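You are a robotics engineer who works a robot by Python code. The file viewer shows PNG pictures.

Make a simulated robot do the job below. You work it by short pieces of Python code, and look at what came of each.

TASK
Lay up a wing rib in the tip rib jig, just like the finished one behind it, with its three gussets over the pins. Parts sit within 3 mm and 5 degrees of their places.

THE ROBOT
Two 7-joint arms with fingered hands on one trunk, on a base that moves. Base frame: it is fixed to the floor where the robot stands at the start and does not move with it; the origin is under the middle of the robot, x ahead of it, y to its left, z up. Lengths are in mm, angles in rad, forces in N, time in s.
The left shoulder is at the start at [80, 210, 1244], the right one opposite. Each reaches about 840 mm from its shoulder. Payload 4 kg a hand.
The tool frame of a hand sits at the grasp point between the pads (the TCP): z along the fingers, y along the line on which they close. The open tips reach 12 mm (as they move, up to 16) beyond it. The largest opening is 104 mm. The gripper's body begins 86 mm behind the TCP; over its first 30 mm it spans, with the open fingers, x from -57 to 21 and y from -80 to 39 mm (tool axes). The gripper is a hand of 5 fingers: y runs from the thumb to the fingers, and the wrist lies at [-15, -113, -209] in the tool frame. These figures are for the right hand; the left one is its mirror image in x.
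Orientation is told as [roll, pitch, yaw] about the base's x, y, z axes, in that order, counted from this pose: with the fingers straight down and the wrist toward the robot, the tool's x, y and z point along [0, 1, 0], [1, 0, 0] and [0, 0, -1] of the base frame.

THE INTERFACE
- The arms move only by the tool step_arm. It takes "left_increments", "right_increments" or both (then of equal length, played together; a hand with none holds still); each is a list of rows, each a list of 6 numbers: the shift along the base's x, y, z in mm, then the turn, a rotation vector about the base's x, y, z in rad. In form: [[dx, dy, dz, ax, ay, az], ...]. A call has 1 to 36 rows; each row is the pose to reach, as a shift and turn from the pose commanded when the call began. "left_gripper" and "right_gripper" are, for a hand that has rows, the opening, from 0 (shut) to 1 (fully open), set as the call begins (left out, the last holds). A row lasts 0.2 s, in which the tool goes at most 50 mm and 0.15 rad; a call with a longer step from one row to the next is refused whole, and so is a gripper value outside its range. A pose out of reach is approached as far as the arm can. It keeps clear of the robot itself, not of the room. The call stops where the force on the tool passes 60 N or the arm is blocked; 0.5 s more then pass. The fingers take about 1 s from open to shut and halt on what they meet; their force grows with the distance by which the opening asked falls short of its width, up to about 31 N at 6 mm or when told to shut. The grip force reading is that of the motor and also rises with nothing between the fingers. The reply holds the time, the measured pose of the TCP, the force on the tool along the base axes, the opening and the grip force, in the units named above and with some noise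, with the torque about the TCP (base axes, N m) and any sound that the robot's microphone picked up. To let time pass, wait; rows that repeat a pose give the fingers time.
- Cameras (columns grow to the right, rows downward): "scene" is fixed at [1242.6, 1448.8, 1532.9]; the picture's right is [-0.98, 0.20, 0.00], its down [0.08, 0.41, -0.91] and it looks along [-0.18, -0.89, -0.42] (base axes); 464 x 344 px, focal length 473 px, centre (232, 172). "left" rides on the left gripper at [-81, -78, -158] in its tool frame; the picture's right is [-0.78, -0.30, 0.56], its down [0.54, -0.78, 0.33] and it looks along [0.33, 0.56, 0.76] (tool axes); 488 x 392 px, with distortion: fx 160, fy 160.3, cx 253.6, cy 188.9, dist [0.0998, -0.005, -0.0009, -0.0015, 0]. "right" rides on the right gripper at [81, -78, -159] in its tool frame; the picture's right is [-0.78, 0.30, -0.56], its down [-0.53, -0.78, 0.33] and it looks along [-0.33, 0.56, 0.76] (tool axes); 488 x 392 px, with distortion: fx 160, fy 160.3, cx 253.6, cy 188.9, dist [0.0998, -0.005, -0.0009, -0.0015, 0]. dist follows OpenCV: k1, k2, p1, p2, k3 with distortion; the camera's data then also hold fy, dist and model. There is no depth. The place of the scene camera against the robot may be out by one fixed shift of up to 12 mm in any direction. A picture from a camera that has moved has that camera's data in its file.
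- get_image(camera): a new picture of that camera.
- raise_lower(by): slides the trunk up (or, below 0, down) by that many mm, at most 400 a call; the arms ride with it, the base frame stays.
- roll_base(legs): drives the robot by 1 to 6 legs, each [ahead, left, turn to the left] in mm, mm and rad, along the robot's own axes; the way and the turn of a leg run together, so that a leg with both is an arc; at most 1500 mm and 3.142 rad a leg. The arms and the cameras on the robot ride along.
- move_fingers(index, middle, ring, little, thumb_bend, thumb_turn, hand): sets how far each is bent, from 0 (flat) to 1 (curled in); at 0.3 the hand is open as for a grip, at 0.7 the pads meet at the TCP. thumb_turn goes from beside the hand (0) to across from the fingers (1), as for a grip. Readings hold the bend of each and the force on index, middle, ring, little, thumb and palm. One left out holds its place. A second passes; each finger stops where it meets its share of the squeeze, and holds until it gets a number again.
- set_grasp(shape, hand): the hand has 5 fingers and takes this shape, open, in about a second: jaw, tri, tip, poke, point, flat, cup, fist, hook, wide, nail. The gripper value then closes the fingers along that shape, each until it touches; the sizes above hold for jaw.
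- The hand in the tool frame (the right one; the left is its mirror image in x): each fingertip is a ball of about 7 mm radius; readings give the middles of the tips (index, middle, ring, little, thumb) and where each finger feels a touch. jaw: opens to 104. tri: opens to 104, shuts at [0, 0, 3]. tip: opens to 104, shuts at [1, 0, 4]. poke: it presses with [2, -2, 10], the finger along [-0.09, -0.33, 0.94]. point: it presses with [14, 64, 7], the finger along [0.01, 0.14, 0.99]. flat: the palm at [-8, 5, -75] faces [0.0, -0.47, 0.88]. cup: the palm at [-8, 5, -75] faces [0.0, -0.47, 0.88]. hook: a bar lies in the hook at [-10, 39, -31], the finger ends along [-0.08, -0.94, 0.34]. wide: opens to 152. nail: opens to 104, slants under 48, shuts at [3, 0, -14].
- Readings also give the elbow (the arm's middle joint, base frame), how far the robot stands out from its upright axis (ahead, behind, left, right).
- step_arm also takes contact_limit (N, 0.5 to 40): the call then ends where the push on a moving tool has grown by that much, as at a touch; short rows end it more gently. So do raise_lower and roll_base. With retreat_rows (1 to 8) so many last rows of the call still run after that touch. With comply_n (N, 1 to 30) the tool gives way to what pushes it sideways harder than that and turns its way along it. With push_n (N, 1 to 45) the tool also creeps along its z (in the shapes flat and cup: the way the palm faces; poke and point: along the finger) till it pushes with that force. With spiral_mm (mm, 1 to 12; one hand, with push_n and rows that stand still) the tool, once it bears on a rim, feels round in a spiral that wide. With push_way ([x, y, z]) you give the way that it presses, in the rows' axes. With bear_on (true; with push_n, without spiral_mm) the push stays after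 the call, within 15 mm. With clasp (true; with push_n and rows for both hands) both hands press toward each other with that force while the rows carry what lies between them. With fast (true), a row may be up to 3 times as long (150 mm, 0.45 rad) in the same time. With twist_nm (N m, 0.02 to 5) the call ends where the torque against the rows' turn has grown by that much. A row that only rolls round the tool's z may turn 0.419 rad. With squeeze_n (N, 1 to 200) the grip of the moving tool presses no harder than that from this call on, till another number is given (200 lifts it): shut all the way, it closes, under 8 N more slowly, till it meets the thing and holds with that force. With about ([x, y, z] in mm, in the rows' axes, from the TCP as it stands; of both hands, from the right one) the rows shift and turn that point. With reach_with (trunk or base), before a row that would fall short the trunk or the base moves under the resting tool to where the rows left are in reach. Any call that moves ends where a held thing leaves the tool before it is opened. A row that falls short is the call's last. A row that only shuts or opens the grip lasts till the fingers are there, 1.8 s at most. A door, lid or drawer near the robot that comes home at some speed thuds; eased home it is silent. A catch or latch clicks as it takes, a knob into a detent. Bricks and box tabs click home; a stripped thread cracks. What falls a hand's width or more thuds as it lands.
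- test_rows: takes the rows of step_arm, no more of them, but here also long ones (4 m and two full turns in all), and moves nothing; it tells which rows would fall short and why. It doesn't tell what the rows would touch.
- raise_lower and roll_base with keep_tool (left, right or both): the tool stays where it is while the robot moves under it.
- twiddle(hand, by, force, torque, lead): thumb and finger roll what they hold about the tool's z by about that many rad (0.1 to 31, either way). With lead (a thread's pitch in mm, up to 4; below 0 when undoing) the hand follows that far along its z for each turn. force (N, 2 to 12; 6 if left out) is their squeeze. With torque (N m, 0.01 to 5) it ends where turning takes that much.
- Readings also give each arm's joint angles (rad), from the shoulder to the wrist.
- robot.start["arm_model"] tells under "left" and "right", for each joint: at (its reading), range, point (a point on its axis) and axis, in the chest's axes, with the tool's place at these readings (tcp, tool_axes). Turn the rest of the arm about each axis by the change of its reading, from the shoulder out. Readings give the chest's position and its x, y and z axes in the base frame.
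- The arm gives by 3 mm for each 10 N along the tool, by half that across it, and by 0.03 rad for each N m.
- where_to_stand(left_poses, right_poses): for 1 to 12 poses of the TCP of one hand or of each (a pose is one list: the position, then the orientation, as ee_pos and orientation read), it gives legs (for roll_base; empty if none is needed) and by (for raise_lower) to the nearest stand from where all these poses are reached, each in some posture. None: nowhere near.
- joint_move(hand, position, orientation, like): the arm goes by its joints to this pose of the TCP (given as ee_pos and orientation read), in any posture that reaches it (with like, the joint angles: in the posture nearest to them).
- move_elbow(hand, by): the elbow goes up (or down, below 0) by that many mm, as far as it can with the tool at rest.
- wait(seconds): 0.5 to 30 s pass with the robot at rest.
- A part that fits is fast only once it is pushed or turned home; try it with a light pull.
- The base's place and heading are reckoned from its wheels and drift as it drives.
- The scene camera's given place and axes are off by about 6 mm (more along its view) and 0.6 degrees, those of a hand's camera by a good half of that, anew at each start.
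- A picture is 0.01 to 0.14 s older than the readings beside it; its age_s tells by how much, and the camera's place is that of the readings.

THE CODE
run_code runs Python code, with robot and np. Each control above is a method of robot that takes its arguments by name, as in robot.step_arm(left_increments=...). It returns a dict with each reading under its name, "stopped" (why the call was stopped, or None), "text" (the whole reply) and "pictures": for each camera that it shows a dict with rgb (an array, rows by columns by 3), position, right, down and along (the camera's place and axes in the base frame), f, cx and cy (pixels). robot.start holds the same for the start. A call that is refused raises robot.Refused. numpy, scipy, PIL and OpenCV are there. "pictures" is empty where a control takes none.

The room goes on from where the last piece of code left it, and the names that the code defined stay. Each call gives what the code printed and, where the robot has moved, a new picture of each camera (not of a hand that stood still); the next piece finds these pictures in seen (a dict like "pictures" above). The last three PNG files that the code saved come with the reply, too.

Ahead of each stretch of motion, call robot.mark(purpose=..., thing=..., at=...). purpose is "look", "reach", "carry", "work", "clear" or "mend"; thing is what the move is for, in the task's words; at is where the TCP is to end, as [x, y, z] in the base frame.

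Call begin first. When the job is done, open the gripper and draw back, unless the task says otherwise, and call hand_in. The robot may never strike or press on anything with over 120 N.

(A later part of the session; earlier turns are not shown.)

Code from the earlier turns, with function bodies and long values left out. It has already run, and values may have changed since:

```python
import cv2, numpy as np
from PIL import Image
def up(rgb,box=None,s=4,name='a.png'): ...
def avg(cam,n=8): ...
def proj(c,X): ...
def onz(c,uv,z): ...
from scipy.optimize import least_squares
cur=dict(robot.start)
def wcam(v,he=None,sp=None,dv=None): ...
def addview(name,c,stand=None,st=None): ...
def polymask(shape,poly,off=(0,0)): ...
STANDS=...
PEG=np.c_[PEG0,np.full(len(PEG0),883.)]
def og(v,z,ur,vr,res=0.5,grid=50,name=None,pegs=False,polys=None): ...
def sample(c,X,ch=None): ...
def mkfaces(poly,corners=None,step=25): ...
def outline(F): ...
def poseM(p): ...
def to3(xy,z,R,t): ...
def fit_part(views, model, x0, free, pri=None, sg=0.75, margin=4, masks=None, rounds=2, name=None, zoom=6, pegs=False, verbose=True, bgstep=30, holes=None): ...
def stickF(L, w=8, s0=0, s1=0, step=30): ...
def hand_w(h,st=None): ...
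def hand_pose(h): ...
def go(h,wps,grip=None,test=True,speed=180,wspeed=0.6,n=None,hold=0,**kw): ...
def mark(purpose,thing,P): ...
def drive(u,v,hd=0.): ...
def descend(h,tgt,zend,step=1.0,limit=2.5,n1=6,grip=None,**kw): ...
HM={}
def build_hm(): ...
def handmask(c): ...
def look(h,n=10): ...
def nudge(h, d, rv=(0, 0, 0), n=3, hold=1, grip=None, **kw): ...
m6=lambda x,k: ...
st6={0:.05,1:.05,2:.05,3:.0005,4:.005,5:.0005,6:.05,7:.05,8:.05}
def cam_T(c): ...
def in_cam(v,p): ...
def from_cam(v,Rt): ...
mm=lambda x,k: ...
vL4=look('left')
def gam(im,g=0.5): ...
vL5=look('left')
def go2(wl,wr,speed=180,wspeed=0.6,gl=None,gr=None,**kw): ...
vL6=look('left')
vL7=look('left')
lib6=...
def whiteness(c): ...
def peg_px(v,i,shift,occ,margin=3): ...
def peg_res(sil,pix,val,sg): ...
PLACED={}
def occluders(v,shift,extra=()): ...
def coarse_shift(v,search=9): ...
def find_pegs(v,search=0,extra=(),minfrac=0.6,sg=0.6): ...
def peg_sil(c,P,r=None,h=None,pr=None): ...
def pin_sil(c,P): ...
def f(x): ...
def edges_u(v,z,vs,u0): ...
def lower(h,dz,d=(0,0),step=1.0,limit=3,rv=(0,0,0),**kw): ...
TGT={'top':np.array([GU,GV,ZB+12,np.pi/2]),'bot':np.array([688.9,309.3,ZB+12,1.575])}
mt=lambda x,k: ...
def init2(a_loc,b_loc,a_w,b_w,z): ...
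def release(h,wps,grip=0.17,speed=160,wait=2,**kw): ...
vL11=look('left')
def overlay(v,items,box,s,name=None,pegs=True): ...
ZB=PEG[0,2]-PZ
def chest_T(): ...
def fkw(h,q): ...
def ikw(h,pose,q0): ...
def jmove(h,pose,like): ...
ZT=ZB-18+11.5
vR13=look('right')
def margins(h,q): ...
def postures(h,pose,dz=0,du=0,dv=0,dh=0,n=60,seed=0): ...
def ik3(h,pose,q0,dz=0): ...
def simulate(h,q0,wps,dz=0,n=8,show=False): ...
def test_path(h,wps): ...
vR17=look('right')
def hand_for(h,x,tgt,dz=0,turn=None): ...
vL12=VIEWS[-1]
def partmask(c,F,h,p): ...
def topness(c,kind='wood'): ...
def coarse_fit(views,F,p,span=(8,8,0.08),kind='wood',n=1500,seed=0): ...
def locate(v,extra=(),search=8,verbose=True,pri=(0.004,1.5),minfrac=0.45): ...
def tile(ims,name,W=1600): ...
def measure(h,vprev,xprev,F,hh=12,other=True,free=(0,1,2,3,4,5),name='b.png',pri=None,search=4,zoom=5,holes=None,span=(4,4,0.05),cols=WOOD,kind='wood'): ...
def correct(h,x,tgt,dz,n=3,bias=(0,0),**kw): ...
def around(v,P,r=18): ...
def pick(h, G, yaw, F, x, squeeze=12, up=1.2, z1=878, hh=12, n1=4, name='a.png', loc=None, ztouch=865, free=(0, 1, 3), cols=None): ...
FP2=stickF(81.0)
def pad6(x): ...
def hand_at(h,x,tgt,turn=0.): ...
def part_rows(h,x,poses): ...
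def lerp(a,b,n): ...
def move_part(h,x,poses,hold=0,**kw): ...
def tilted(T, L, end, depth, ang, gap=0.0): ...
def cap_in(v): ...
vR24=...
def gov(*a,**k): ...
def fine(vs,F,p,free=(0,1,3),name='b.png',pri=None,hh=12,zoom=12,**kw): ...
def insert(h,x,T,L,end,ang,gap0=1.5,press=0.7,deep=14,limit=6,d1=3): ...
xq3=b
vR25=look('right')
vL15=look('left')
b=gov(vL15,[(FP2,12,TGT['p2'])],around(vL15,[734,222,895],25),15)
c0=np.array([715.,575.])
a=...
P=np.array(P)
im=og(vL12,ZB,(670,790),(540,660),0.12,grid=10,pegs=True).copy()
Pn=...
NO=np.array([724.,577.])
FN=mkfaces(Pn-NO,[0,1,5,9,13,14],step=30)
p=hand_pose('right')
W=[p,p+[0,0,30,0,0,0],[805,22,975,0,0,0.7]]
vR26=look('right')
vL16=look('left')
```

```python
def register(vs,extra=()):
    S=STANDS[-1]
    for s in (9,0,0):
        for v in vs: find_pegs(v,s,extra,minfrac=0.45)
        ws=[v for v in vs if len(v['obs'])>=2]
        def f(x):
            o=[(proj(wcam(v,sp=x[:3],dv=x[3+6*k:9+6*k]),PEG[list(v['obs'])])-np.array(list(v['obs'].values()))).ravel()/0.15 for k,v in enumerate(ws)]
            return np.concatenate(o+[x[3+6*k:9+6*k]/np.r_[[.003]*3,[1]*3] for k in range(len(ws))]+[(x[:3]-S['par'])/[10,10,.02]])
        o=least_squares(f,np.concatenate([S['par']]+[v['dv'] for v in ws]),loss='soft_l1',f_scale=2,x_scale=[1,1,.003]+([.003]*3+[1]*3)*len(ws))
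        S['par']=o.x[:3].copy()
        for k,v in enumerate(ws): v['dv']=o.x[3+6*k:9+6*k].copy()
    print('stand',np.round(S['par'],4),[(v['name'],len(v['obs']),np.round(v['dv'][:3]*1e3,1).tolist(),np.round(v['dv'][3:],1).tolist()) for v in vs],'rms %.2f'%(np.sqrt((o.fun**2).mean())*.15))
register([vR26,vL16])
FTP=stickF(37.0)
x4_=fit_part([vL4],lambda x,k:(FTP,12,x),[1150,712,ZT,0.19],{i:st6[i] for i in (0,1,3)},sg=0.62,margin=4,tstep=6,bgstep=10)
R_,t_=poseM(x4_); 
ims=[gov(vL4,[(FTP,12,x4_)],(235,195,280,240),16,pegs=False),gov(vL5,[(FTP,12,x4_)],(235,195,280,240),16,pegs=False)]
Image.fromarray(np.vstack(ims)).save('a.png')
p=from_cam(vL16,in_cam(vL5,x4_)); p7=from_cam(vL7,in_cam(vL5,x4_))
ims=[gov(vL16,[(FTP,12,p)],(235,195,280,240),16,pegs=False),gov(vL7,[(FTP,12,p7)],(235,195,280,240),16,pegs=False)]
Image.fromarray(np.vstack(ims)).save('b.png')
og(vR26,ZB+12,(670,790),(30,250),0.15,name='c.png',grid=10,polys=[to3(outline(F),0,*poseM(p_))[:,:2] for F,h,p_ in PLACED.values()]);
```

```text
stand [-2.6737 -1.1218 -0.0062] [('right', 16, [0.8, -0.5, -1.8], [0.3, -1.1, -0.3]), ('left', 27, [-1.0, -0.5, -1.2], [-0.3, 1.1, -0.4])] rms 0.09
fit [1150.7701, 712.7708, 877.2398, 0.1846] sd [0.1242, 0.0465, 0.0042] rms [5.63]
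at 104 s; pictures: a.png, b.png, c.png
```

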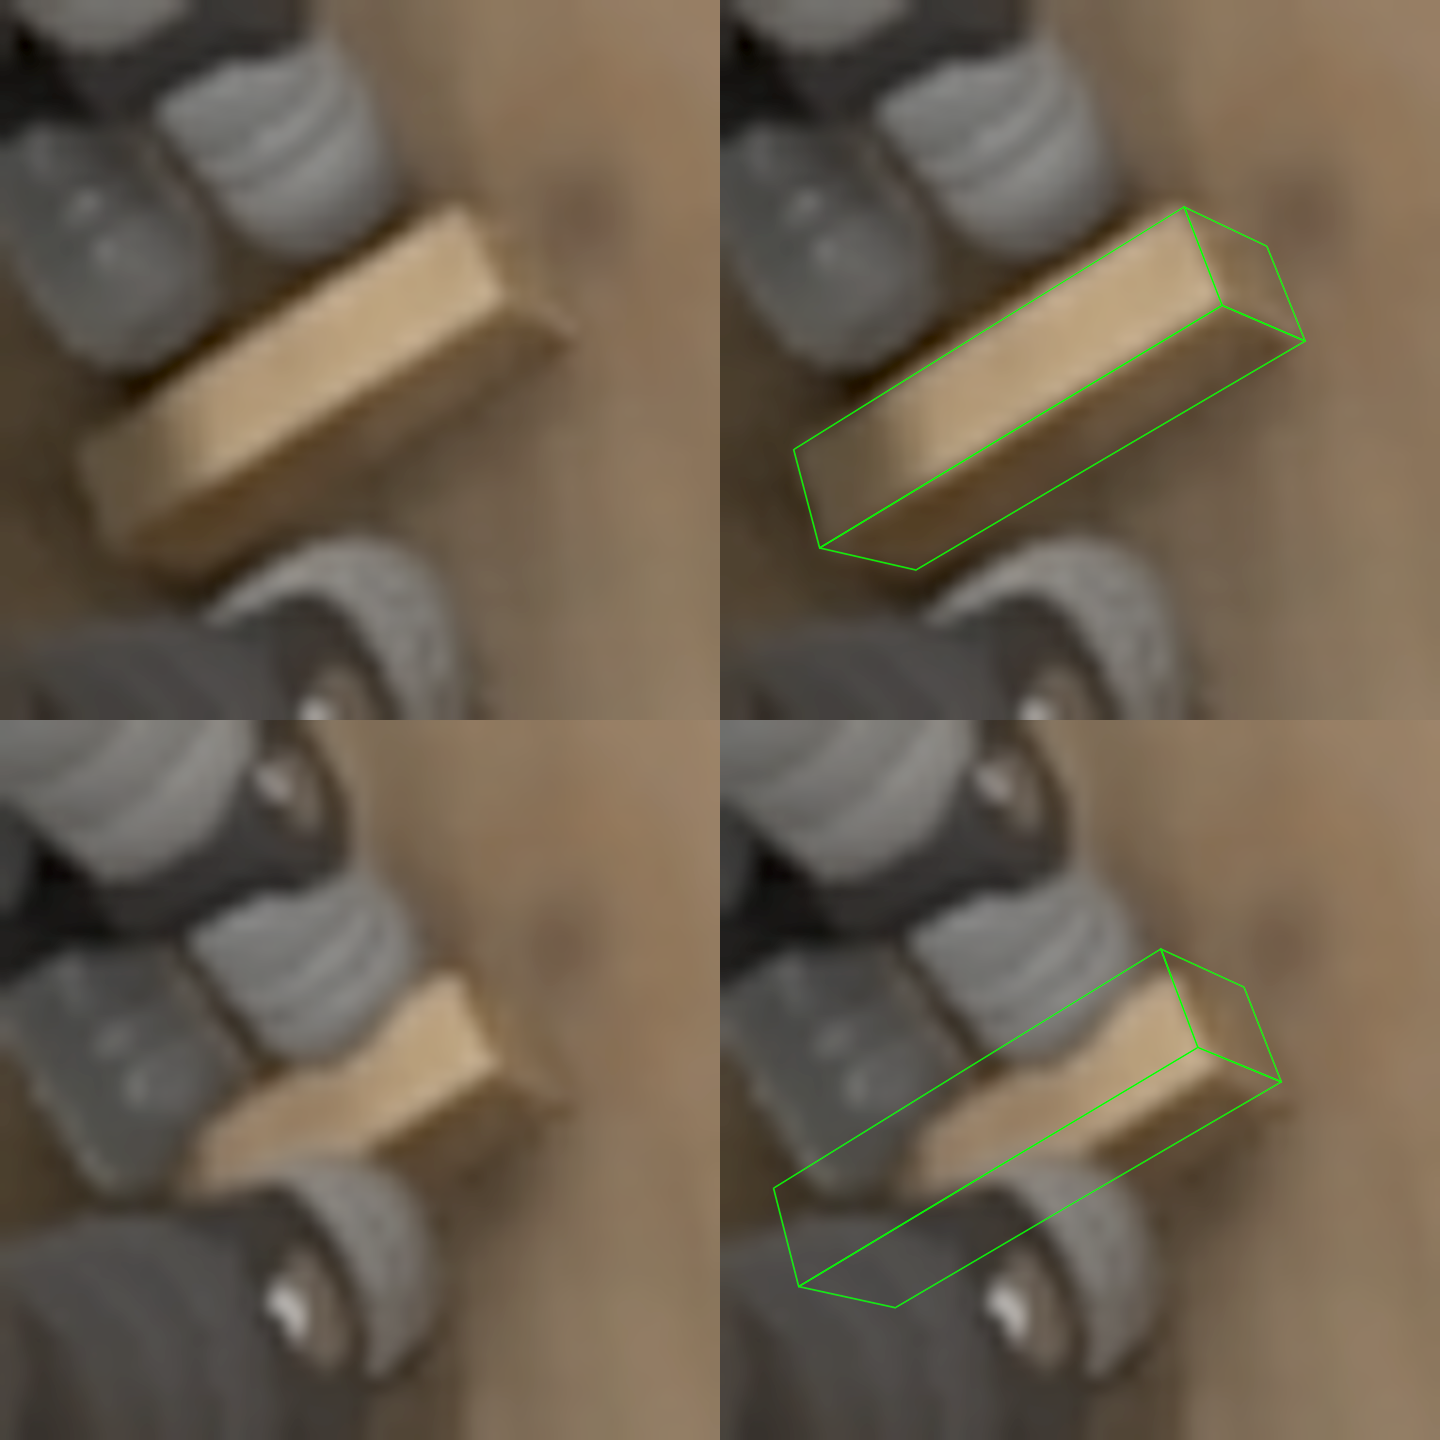

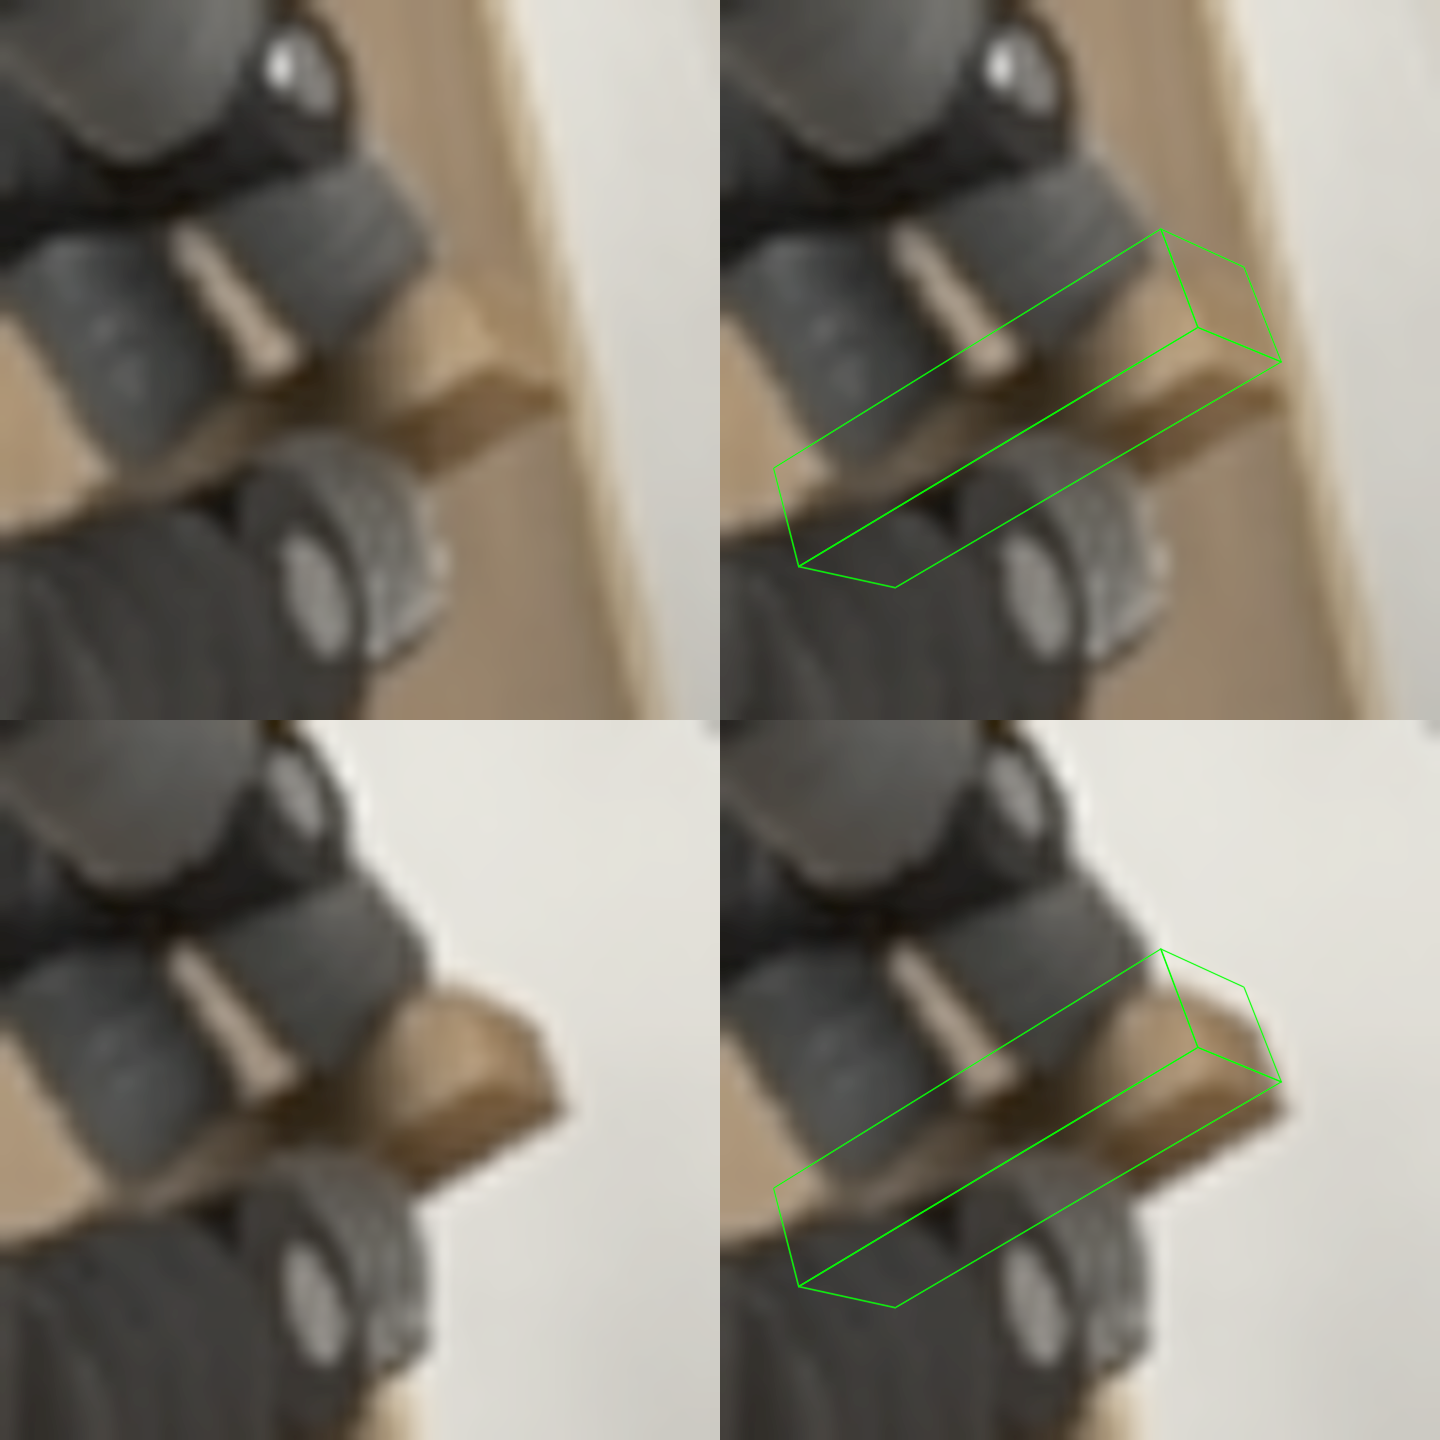

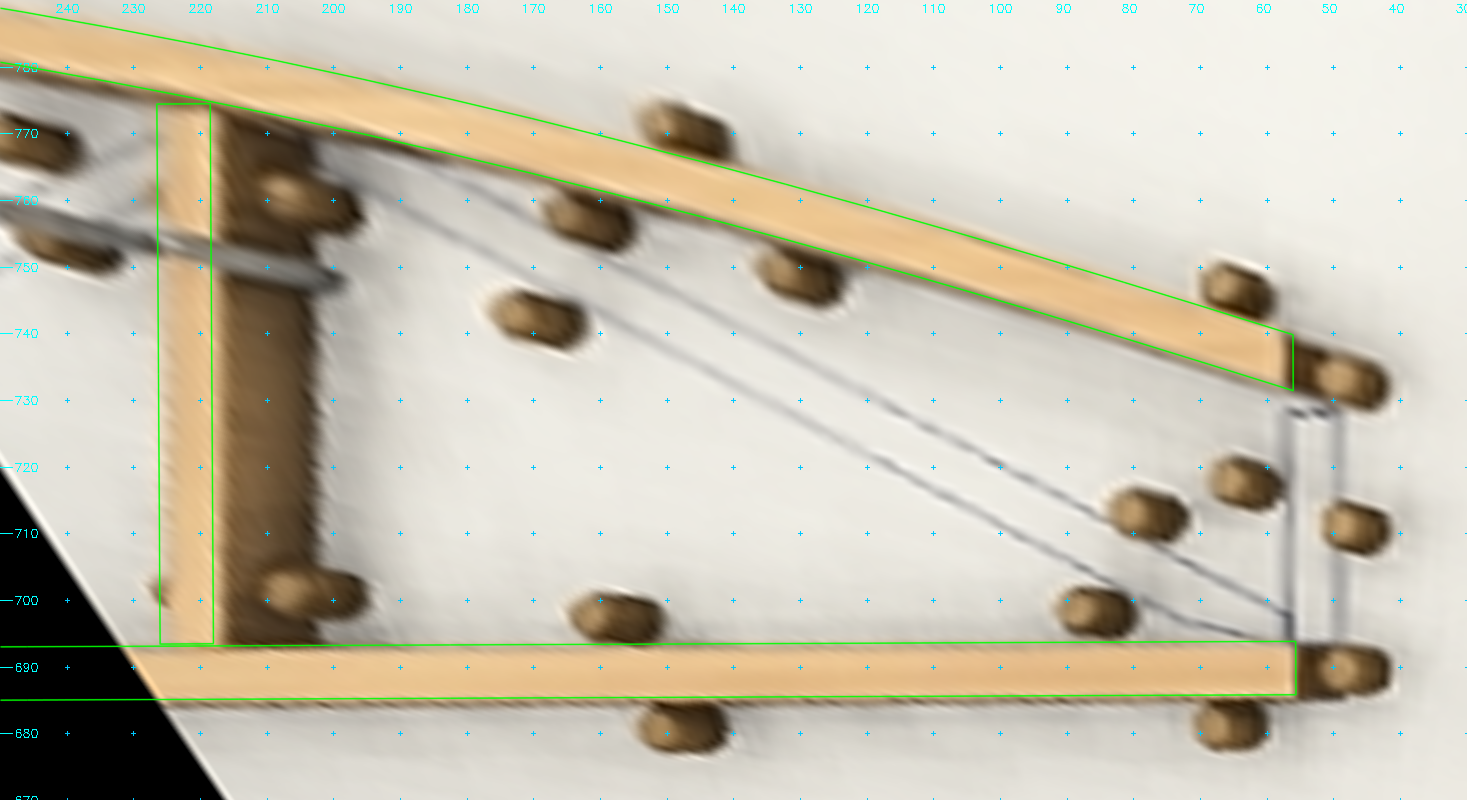

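```python
def shift_px(v,p,duv):
    # move a pose in its horizontal plane so that its image shifts by duv
    c=wcam(v); p=pad6(p); uv=proj(c,p[:3]); q=p.copy(); q[:3]=onz(c,uv+np.array(duv),p[2])[0]; return q
pT=shift_px(vL7,p7,(0.6,1.8)); pT=from_cam(vL16,in_cam(vL7,pT)); print(pT,hand_pose('left'))
a,b=cap_in(56.5); TGT['tp']=np.array([(a+b)/2,60.5,ZB+12,0.004])
hov=tilted(TGT['tp'],37,-1,-5,0.09,1.5)
e=hand_at('left',pT,hov); p=hand_pose('left'); print(np.round(e,3))
W=[p,[760,280,965,0,0,-1.5],e+[0,15,25,0,0,0],e,e-[0,0,20,0,0,0]]
print(cur['left_joint angles']); print(simulate('left',cur['left_joint angles'],W,show=True)); print(test_path('left',W[1:]))
```

```text
[806.9716 488.8129 998.7095   0.1743  -0.0039  -0.001 ] [805.4077 487.1586 995.6      0.      -0.002   -1.391 ]
[711.446  59.149 911.089   0.089   0.001  -1.561]
[1.323, 0.759, -0.915, 1.796, 1.45, -1.997, -1.117]
[760. 280. 965.] [ 0.81  0.31 -0.92  2.14  0.98 -1.95 -0.83] [571. 465. 958.]
[711.  74. 936.] [-0.07  0.34 -0.92  1.99  0.51 -1.54 -0.39] [616. 406. 960.]
[711.  59. 911.] [-0.11  0.3  -0.92  1.91  0.46 -1.46 -0.41] [606. 404. 957.]
[711.  59. 891.] [-0.09  0.25 -0.92  1.88  0.43 -1.4  -0.47] [589. 406. 953.]
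(array([ 0.58,  1.38,  1.65,  0.4 ,  1.45, -0.  ,  1.93]), array([-0.09,  0.25, -0.92,  1.88,  0.43, -1.4 , -0.47]), 952)
every row is in reach
at 104 s; pictures: scene
```

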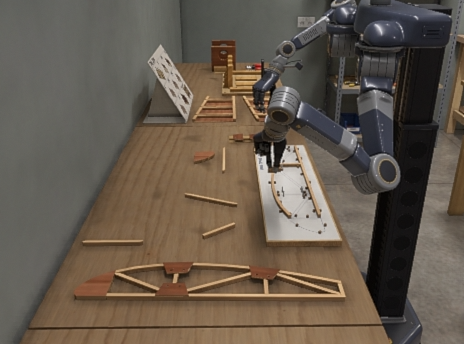

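```python
def plan_j(h,goal,q3,qs=None):
    q0=np.array(cur[h+'_joint angles']); q=q0.copy() if qs is None else np.array(qs,float); p=hand_pose(h); goal=np.array(goal,float); s=q[2]
    for k in np.linspace(0,1,21)[1:]:
        q[2]=s+(q3-s)*k; q,ok,el=ik3(h,p+(goal-p)*k if qs is None else goal,q)
    print('q',np.round(q,2),ok,'elbow',None if el is None else np.round(el),'margin',np.round(margins(h,q).min(),2))
    print([np.round(fkw(h,q0+(q-q0)*k)[0]).tolist() for k in np.linspace(0,1,7)])
    return q
g=e+[0,15,55,0,0,0]
q=plan_j('left',g,-1.5); print(simulate('left',q,[g,e,e-[0,0,20,0,0,0]],show=True))
```

```text
q [ 0.2   0.97 -1.5   2.02  0.87 -1.24  0.13] True elbow [ 764.  465. 1077.] margin 0.55
[[803.0, 486.0, 996.0], [831.0, 424.0, 988.0], [844.0, 354.0, 981.0], [841.0, 280.0, 974.0], [818.0, 205.0, 970.0], [775.0, 134.0, 967.0], [711.0, 74.0, 966.0]]
[711.  59. 911.] [ 0.21  0.71 -1.5   1.91  0.68 -1.22 -0.05] [ 712.  455. 1018.]
[711.  59. 891.] [ 0.24  0.61 -1.5   1.88  0.63 -1.21 -0.13] [ 687.  455. 1000.]
(array([1.63, 1.23, 1.07, 0.56, 2.02, 0.76, 2.87]), array([ 0.24,  0.61, -1.5 ,  1.88,  0.63, -1.21, -0.13]), 1000)
at 104 s; pictures: none, as the robot has not moved
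```

```python
mark('carry','tail post',e-[0,0,15,0,0,0])
r=jmove('left',g,q)
r=go('left',[e],speed=90)
vL17=look('left'); vR27=look('right'); gT=in_cam(vL16,pT); p=from_cam(vL17,gT)
locate(vL17,[(FTP,13,p)],search=5); locate(vR27,[(FTP,13,p)],search=0); p=from_cam(vL17,gT); print(p-hov)
ims=[gov(vL17,[(FTP,12,p)],(235,195,280,240),16),gov(vR27,[(FTP,12,p)],around(vR27,[705,60,908],30),12)]
Image.fromarray(np.vstack(ims)).save('a.png')
```

```text
left t 107.2 stop None pose [711.2  74.1 966. ] [  4.93  -0.11 -89.5 ] F [0.1, 0.8, -0.5] open 4.1 grip 9.2 ff [5.0, 4.0, 0.0, 0.0, 9.1, 0.0] elbow [ 762.  460. 1068.] chest z 1246.5
   tips [[-9.3, 6.8, 4.5], [9.2, 7.2, 3.9], [24.6, -5.3, -64.9], [36.9, -4.5, -70.1], [-0.1, -11.5, 3.0]] q [0.197, 0.937, -1.477, 2.028, 0.852, -1.274, 0.112]
left t 108.5 stop None pose [711.4  59.9 910.2] [  5.33   0.11 -89.44] F [-0.4, 1.2, 0.1] open 4.0 grip 9.5 ff [4.7, 4.5, 0.1, 0.0, 9.1, 0.1] elbow [ 742.  463. 1045.] chest z 1246.5
   tips [[-9.3, 6.8, 4.5], [8.8, 6.8, 3.5], [24.6, -5.3, -64.9], [36.9, -4.5, -70.1], [-0.8, -10.8, 3.1]] q [0.209, 0.829, -1.597, 1.922, 0.719, -1.15, 0.065]
   >> left joints allow a turn about the tool's z of: [3.316, -1.571]
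few pegs [41]
locate right [37, 41] rms 0.02 [ 0.3 -1.   0.2] [0.6 0.4 0.1]
[-0.0438  1.7857 -0.4093  0.0013 -0.0005 -0.0047]
at 108 s; pictures: scene, left, a.png
```

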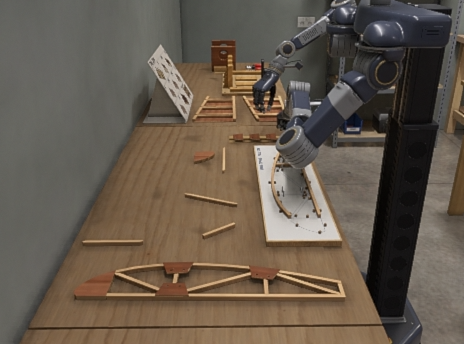

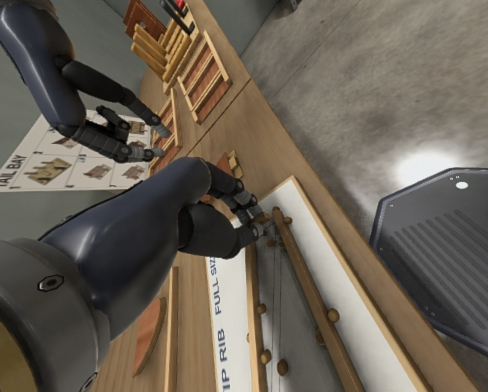

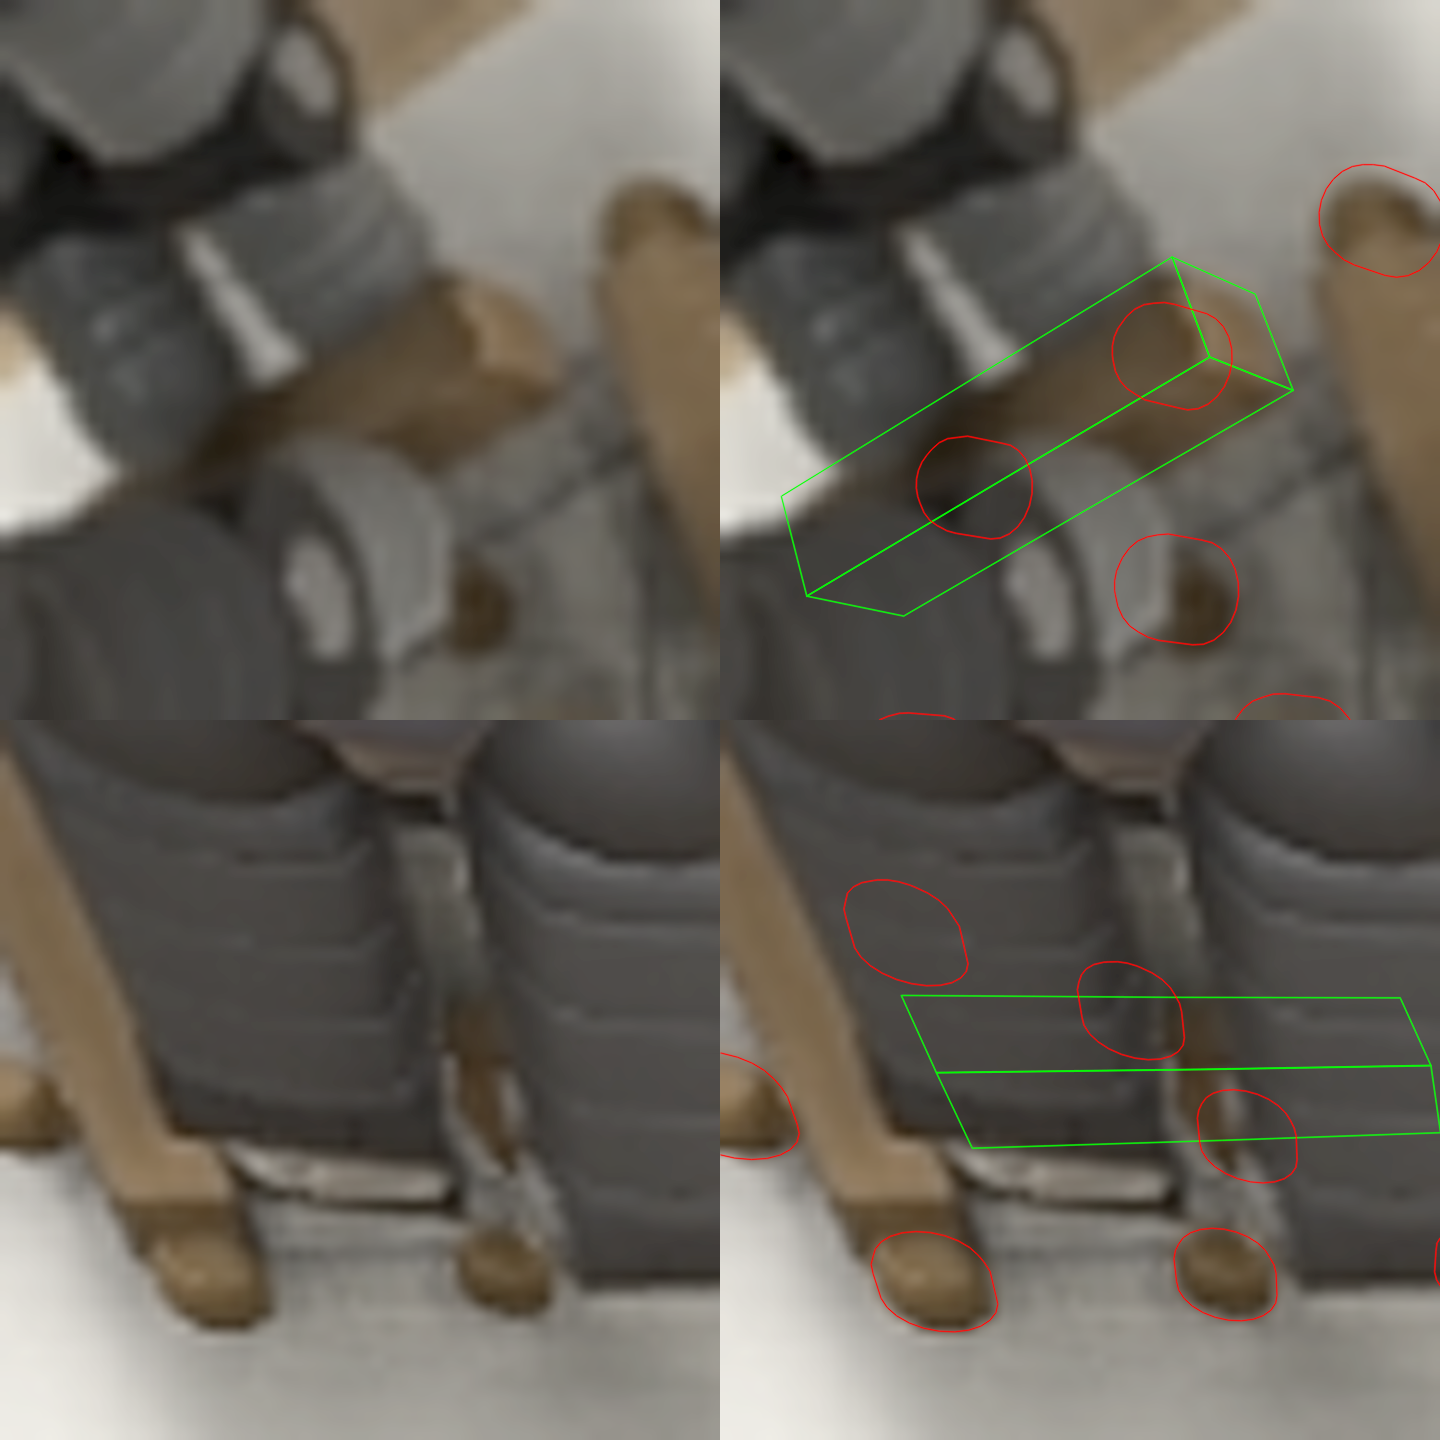

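```python
libA=r'''
def capsule_mask(c,a,b,rad):
    m=np.zeros(c['rgb'].shape[:2],np.uint8); S=np.random.default_rng(0).normal(size=(60,3)); S/=np.linalg.norm(S,axis=1,keepdims=True)
    for k in np.linspace(0,1,7)[:-1]:
        X=np.vstack([a+(b-a)*k+rad*S,a+(b-a)*(k+1/6)+rad*S]); X=X[(X-c['position'])@c['along']>15]
        if len(X)<5: continue
        q=proj(c,X); q=q[np.abs(q).max(1)<2500]
        if len(q)>3: m|=polymask(m.shape,cv2.convexHull(q.astype(np.float32))[:,0].astype(float))
    return m
def hand_zone(c):
    if '_zone' in c['extra']: return c['extra']['_zone']
    m=np.zeros(c['rgb'].shape[:2],np.uint8)
    for h,(P,R,tips) in c['extra']['hands'].items():
        sx=1 if h=='right' else -1; T=lambda x:P+R@np.array(x,float)
        for i,t in enumerate(tips):
            t=np.array(t)
            if i<4:
                base=np.array([sx*(12-19*i),26,-68]); mid=(t+base)/2+[0,14,0] if i<2 else np.array([base[0],25,-30])
                m|=capsule_mask(c,T(t),T(mid),12.5)|capsule_mask(c,T(mid),T(base),15)
            else:
                base=np.array([sx*5,-40,-85]); mid=t*0.65+base*0.35+[0,-8,0]
                m|=capsule_mask(c,T(t),T(mid),13.5)|capsule_mask(c,T(mid),T(base),24)
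        if h!=c.get('hand'): m|=capsule_mask(c,T([-sx*15,-5,-90]),T([-sx*15,-113,-209]),55)
    c['extra']['_zone']=m>0; return m>0
def handmask(c,grow=2):
    im=cv2.GaussianBlur(c['f32'],(0,0),0.7); r,b=im[...,0],im[...,2]
    m=(((r-b)<0.16*r+4)&(im.mean(2)<150))|(r<38)
    if 'extra' in c: m&=hand_zone(c)
    m=cv2.morphologyEx(m.astype(np.uint8),cv2.MORPH_OPEN,np.ones((3,3),np.uint8))
    m=cv2.dilate(m,cv2.getStructuringElement(cv2.MORPH_ELLIPSE,(2*grow+1,)*2))>0
    if 'hand' in c: m|=HM[c['hand']]
    return m
def hands_now(): return {h:(*hand_w(h),np.array(cur[h+'_fingertips'])) for h in('left','right')}
def look(h,n=12):
    c=avg(h,n); c['extra']={'hands':hands_now()}
    if h!='scene': c['hand']=h
    return addview(h,c)
'''
exec(libA)
s=lib6[lib6.index('def occluders'):lib6.index('def locate')]
s=s.replace("""    im=cv2.GaussianBlur(c['f32'],(0,0),0.7); hm=((im[...,0]-im[...,2])<0.16*im[...,0]+4)&(im.mean(2)<125)
    hm=cv2.morphologyEx(hm.astype(np.uint8),cv2.MORPH_OPEN,np.ones((4,4),np.uint8))
""","    hm=handmask(c,0).astype(np.uint8)\n").replace("co[0]>110","co[0]>40").replace("np.ones((15,15))),100)","np.ones((15,15))),50)").replace("f_scale=12","f_scale=max(val.max()/20,3)")
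exec(s)
for v in (vL17,vR27): v['cam']['extra']={'hands':hands_now()}
locate(vL17,[(FTP,13,p)],search=0,minfrac=0.35); locate(vL17,[(FTP,13,p)],search=3,minfrac=0.35); p=from_cam(vL17,gT); print(p-hov)
im=gov(vL17,[(FTP,12,p)]+list(PLACED.values()),(220,170,360,392),5); Image.fromarray(im).save('a.png')
c=wcam(vL17); im=gam(c['rgb'],.7); im[handmask(c)]//=np.array([1,3,1],np.uint8); up(im,(150,120,380,392),4,'b.png');
```

```text
locate left [28, 29, 31, 33, 35, 40, 41] rms 0.12 [ 0.8  1.5 -2.6] [-0.8 -0.9  0. ]
locate left [28, 29, 31, 33, 35, 40, 41] rms 0.12 [ 0.8  1.5 -2.6] [-0.8 -0.9  0. ]
[-0.6799  0.7334 -0.3729 -0.0013  0.     -0.0031]
at 108 s; pictures: a.png, b.png
```

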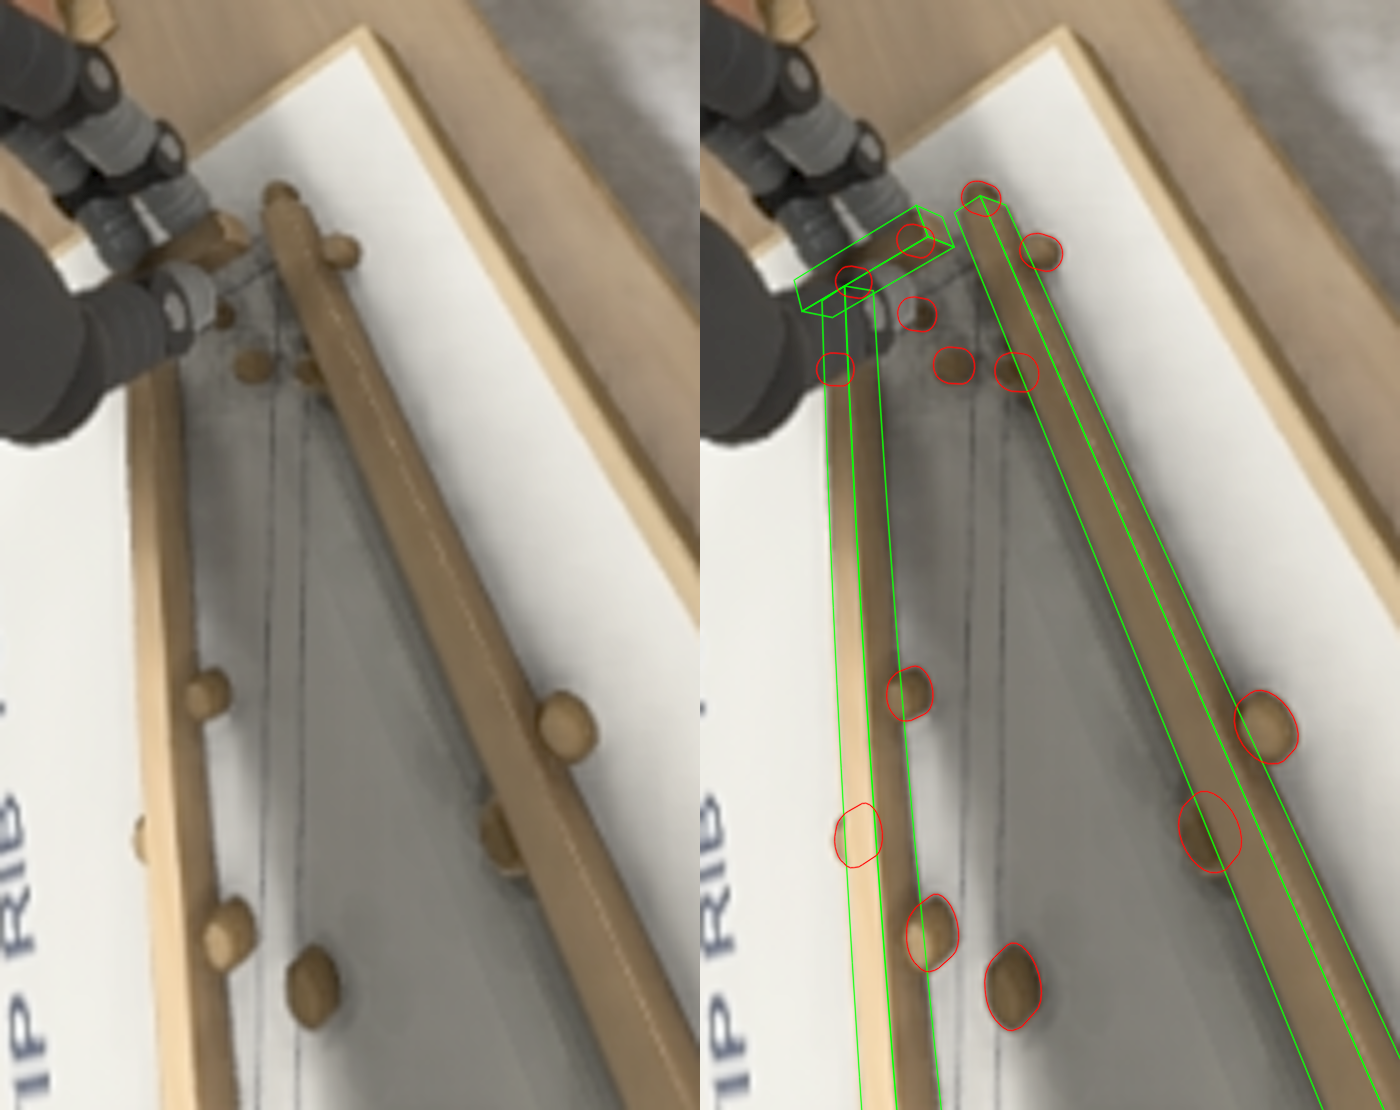

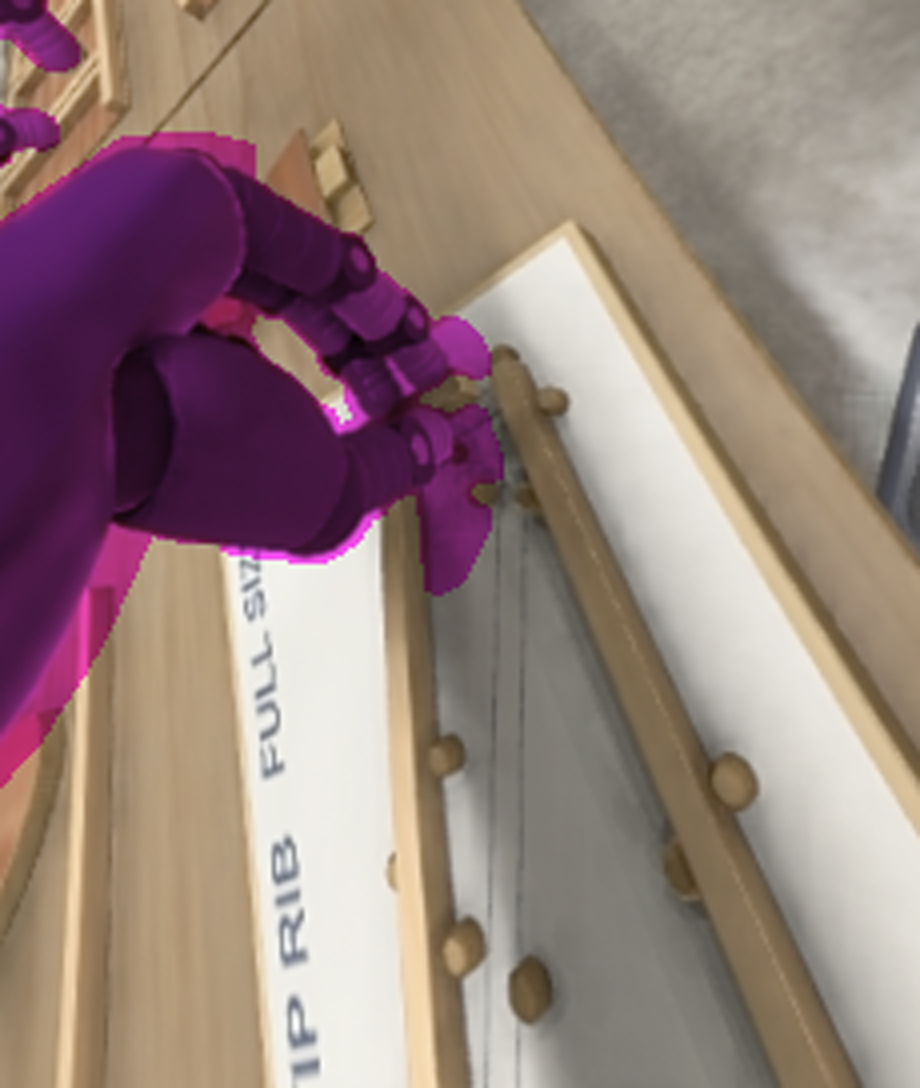

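```python
xT=shift_px(vL17,p,(-0.75,0.5)); print(xT-hov)
T=TGT['tp']; L=37
a=tilted(T,L,-1,2.3,0.09,1.5); b=tilted(T,L,-1,2.6,0.09,-0.8); c=tilted(T,L,-1,3.5,0,-0.8); d=tilted(T,L,-1,12.5,0,-0.3)
r=move_part('left',xT,lerp(xT,a,4)+lerp(a,b,3)+lerp(b,c,4)+lerp(c,d,10),contact_limit=5)
vL18=look('left'); g=in_cam(vL17,xT); p=from_cam(vL18,g); locate(vL18,[(FTP,13,p)],search=3,minfrac=0.35); p=from_cam(vL18,g); print(p-pad6(T))
Image.fromarray(np.vstack([gov(vL18,[(FTP,12,p)],(240,195,290,245),14),gov(vL18,[(FTP,12,T),PLACED['bot']],(240,195,290,245),14)])).save('a.png')
```

```text
[ 0.5311  0.7333 -0.3729 -0.0013  0.     -0.0031]
left t 113.0 stop stopped in row 20 (left hand): the force on the tool changed by as much as was asked; the commanded pose now lies on the row's line, as far along as the tool got pose [710.   58.4 897.7] [ -0.06   0.52 -89.5 ] F [1.0, -0.5, -0.7] open 3.0 grip 8.6 ff [4.6, 4.9, 0.1, 0.1, 8.8, 0.1] elbow [ 745.  464. 1042.] chest z 1247.0
   tips [[-8.0, 6.9, 3.7], [8.4, 7.3, 2.7], [24.6, -5.3, -64.9], [36.9, -4.5, -70.1], [-0.8, -10.8, 3.1]] q [0.218, 0.82, -1.59, 1.848, 0.831, -1.107, 0.012]
   >> left joints allow a turn about the tool's z of: [3.142, -1.571]
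   >> stopped in row 20 (left hand): the force on the tool changed by as much as was asked; the commanded pose now lies on the row's line, as far along as the tool got
[[-7.3, 1.9, 3.9], [8.9, 3.2, 3.4], None, None, [-1.4, -5.6, 3.3]] [-0.02, -0.04, 0.03]
locate left [29, 32, 33, 41] rms 0.27 [ 0.1 -6.8 -0.5] [-0.9 -0.9  0.2]
[-0.4112 -1.4731  4.5014  0.0012  0.0075 -0.0058]
at 113 s; pictures: scene, left, a.png
```

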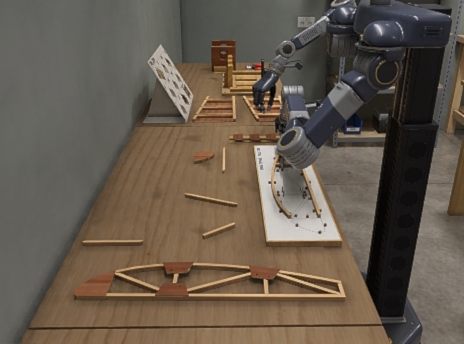

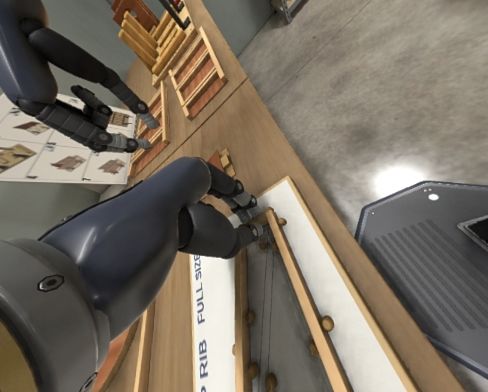

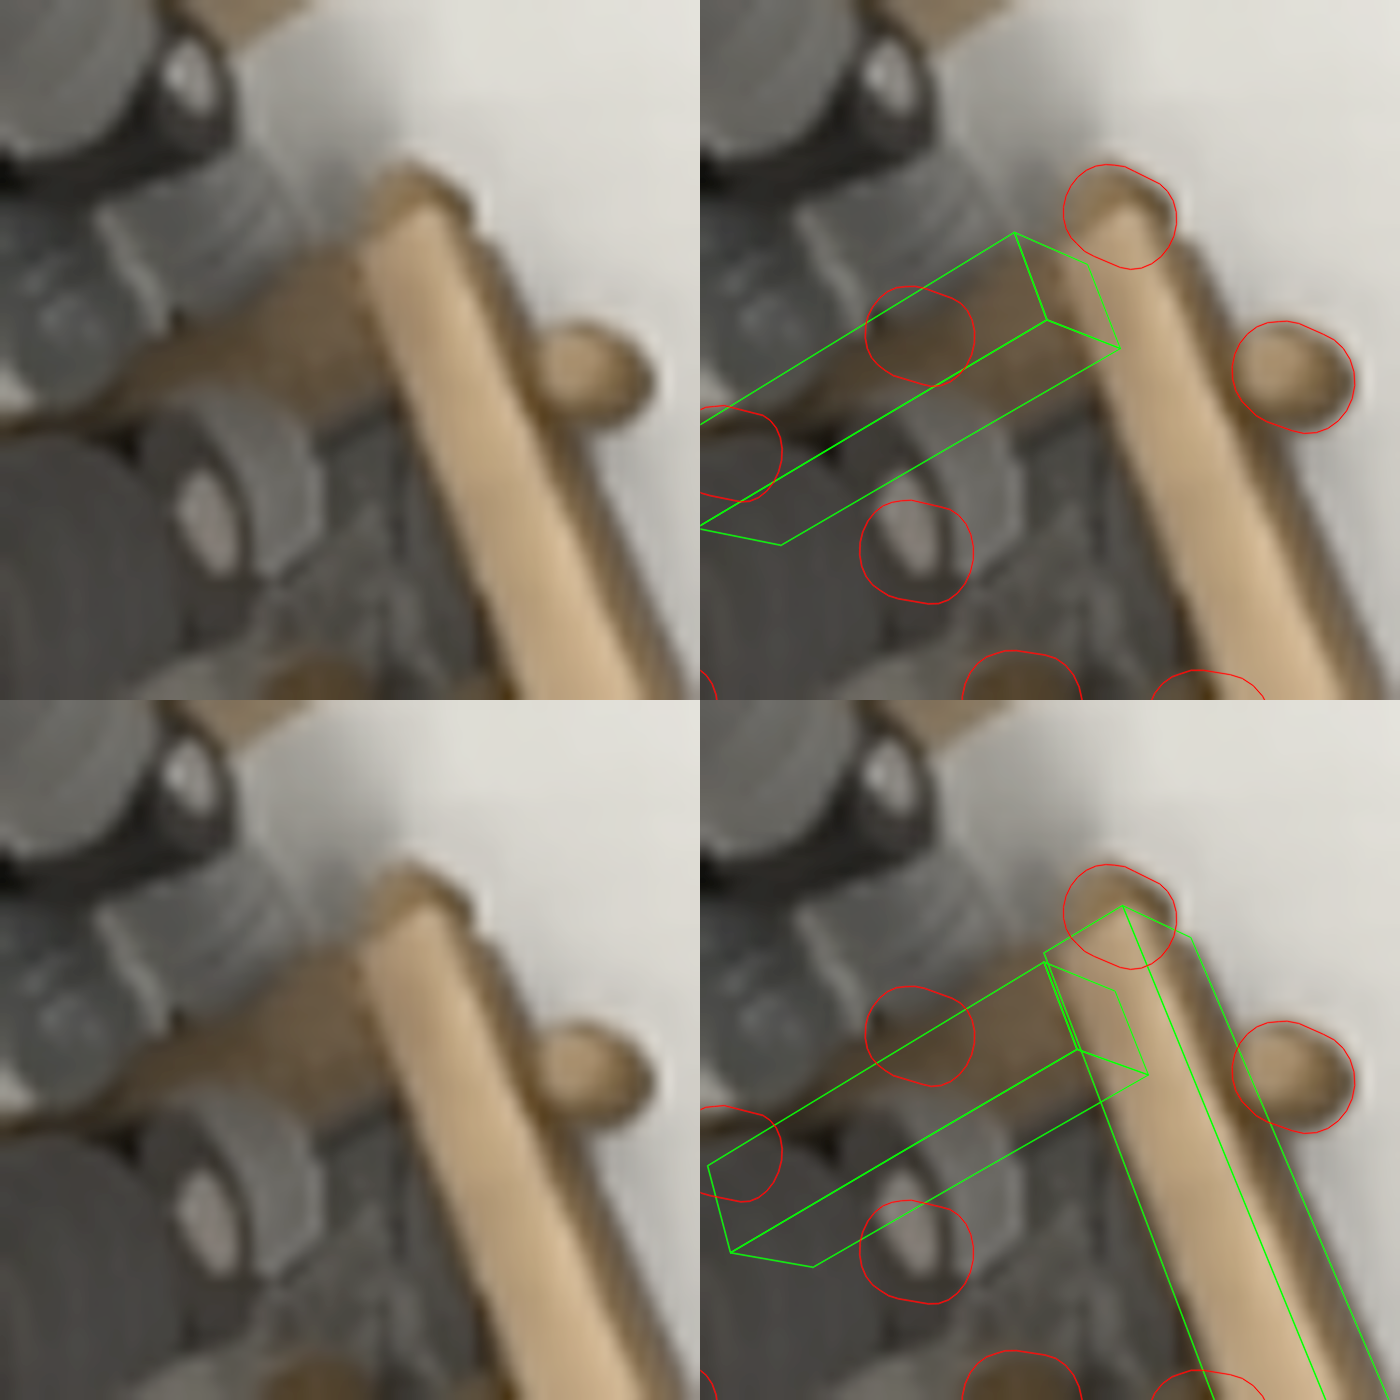

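```python
p=hand_pose('left'); mark('clear','tail post',p+[45,20,60,0,0,0])
r=release('left',[p+[0,0,20,0,0,0],p+[70,25,65,0,0,0]],grip=0.14,wait=3,speed=120)
vL19=look('left'); vR28=look('right'); ex=[(FTP,12,T)]
locate(vL19,ex,search=4,minfrac=0.35); locate(vR28,ex,search=0,minfrac=0.35)
Image.fromarray(np.vstack([gov(v,ex+list(PLACED.values()),around(v,[712,62,892],35),10) for v in (vL19,vR28)])).save('a.png')
```

```text
left t 115.8 stop None pose [781.7  83.6 962.1] [ -0.17   0.46 -89.5 ] F [0.8, -0.9, -0.3] open 13.6 grip 0.1 ff [0.0, 0.0, 0.0, 0.0, 0.0, 0.1] elbow [ 769.  476. 1079.] chest z 1246.8
   tips [[-9.0, 14.0, 4.2], [8.2, 13.9, 3.4], [23.9, -7.4, -56.1], [36.8, -7.6, -62.0], [0.2, -14.4, 3.1]] q [0.264, 0.997, -1.386, 1.801, 1.131, -1.216, -0.157]
   >> left joints allow a turn about the tool's z of: [2.967, -1.571]
locate left [25, 26, 27, 28, 29, 30, 31, 32, 33, 34, 35, 36, 37, 41] rms 0.20 [-3.9  0.1 -2.6] [-0.2 -1.3  0.3]
locate right [22, 23, 25, 27, 28, 29, 30, 31, 32, 33, 34, 35, 37, 38, 39, 40, 41] rms 0.11 [ 1.6  0.6 -1.5] [ 0.4  0.1 -0.2]
at 116 s; pictures: scene, left, a.png
```

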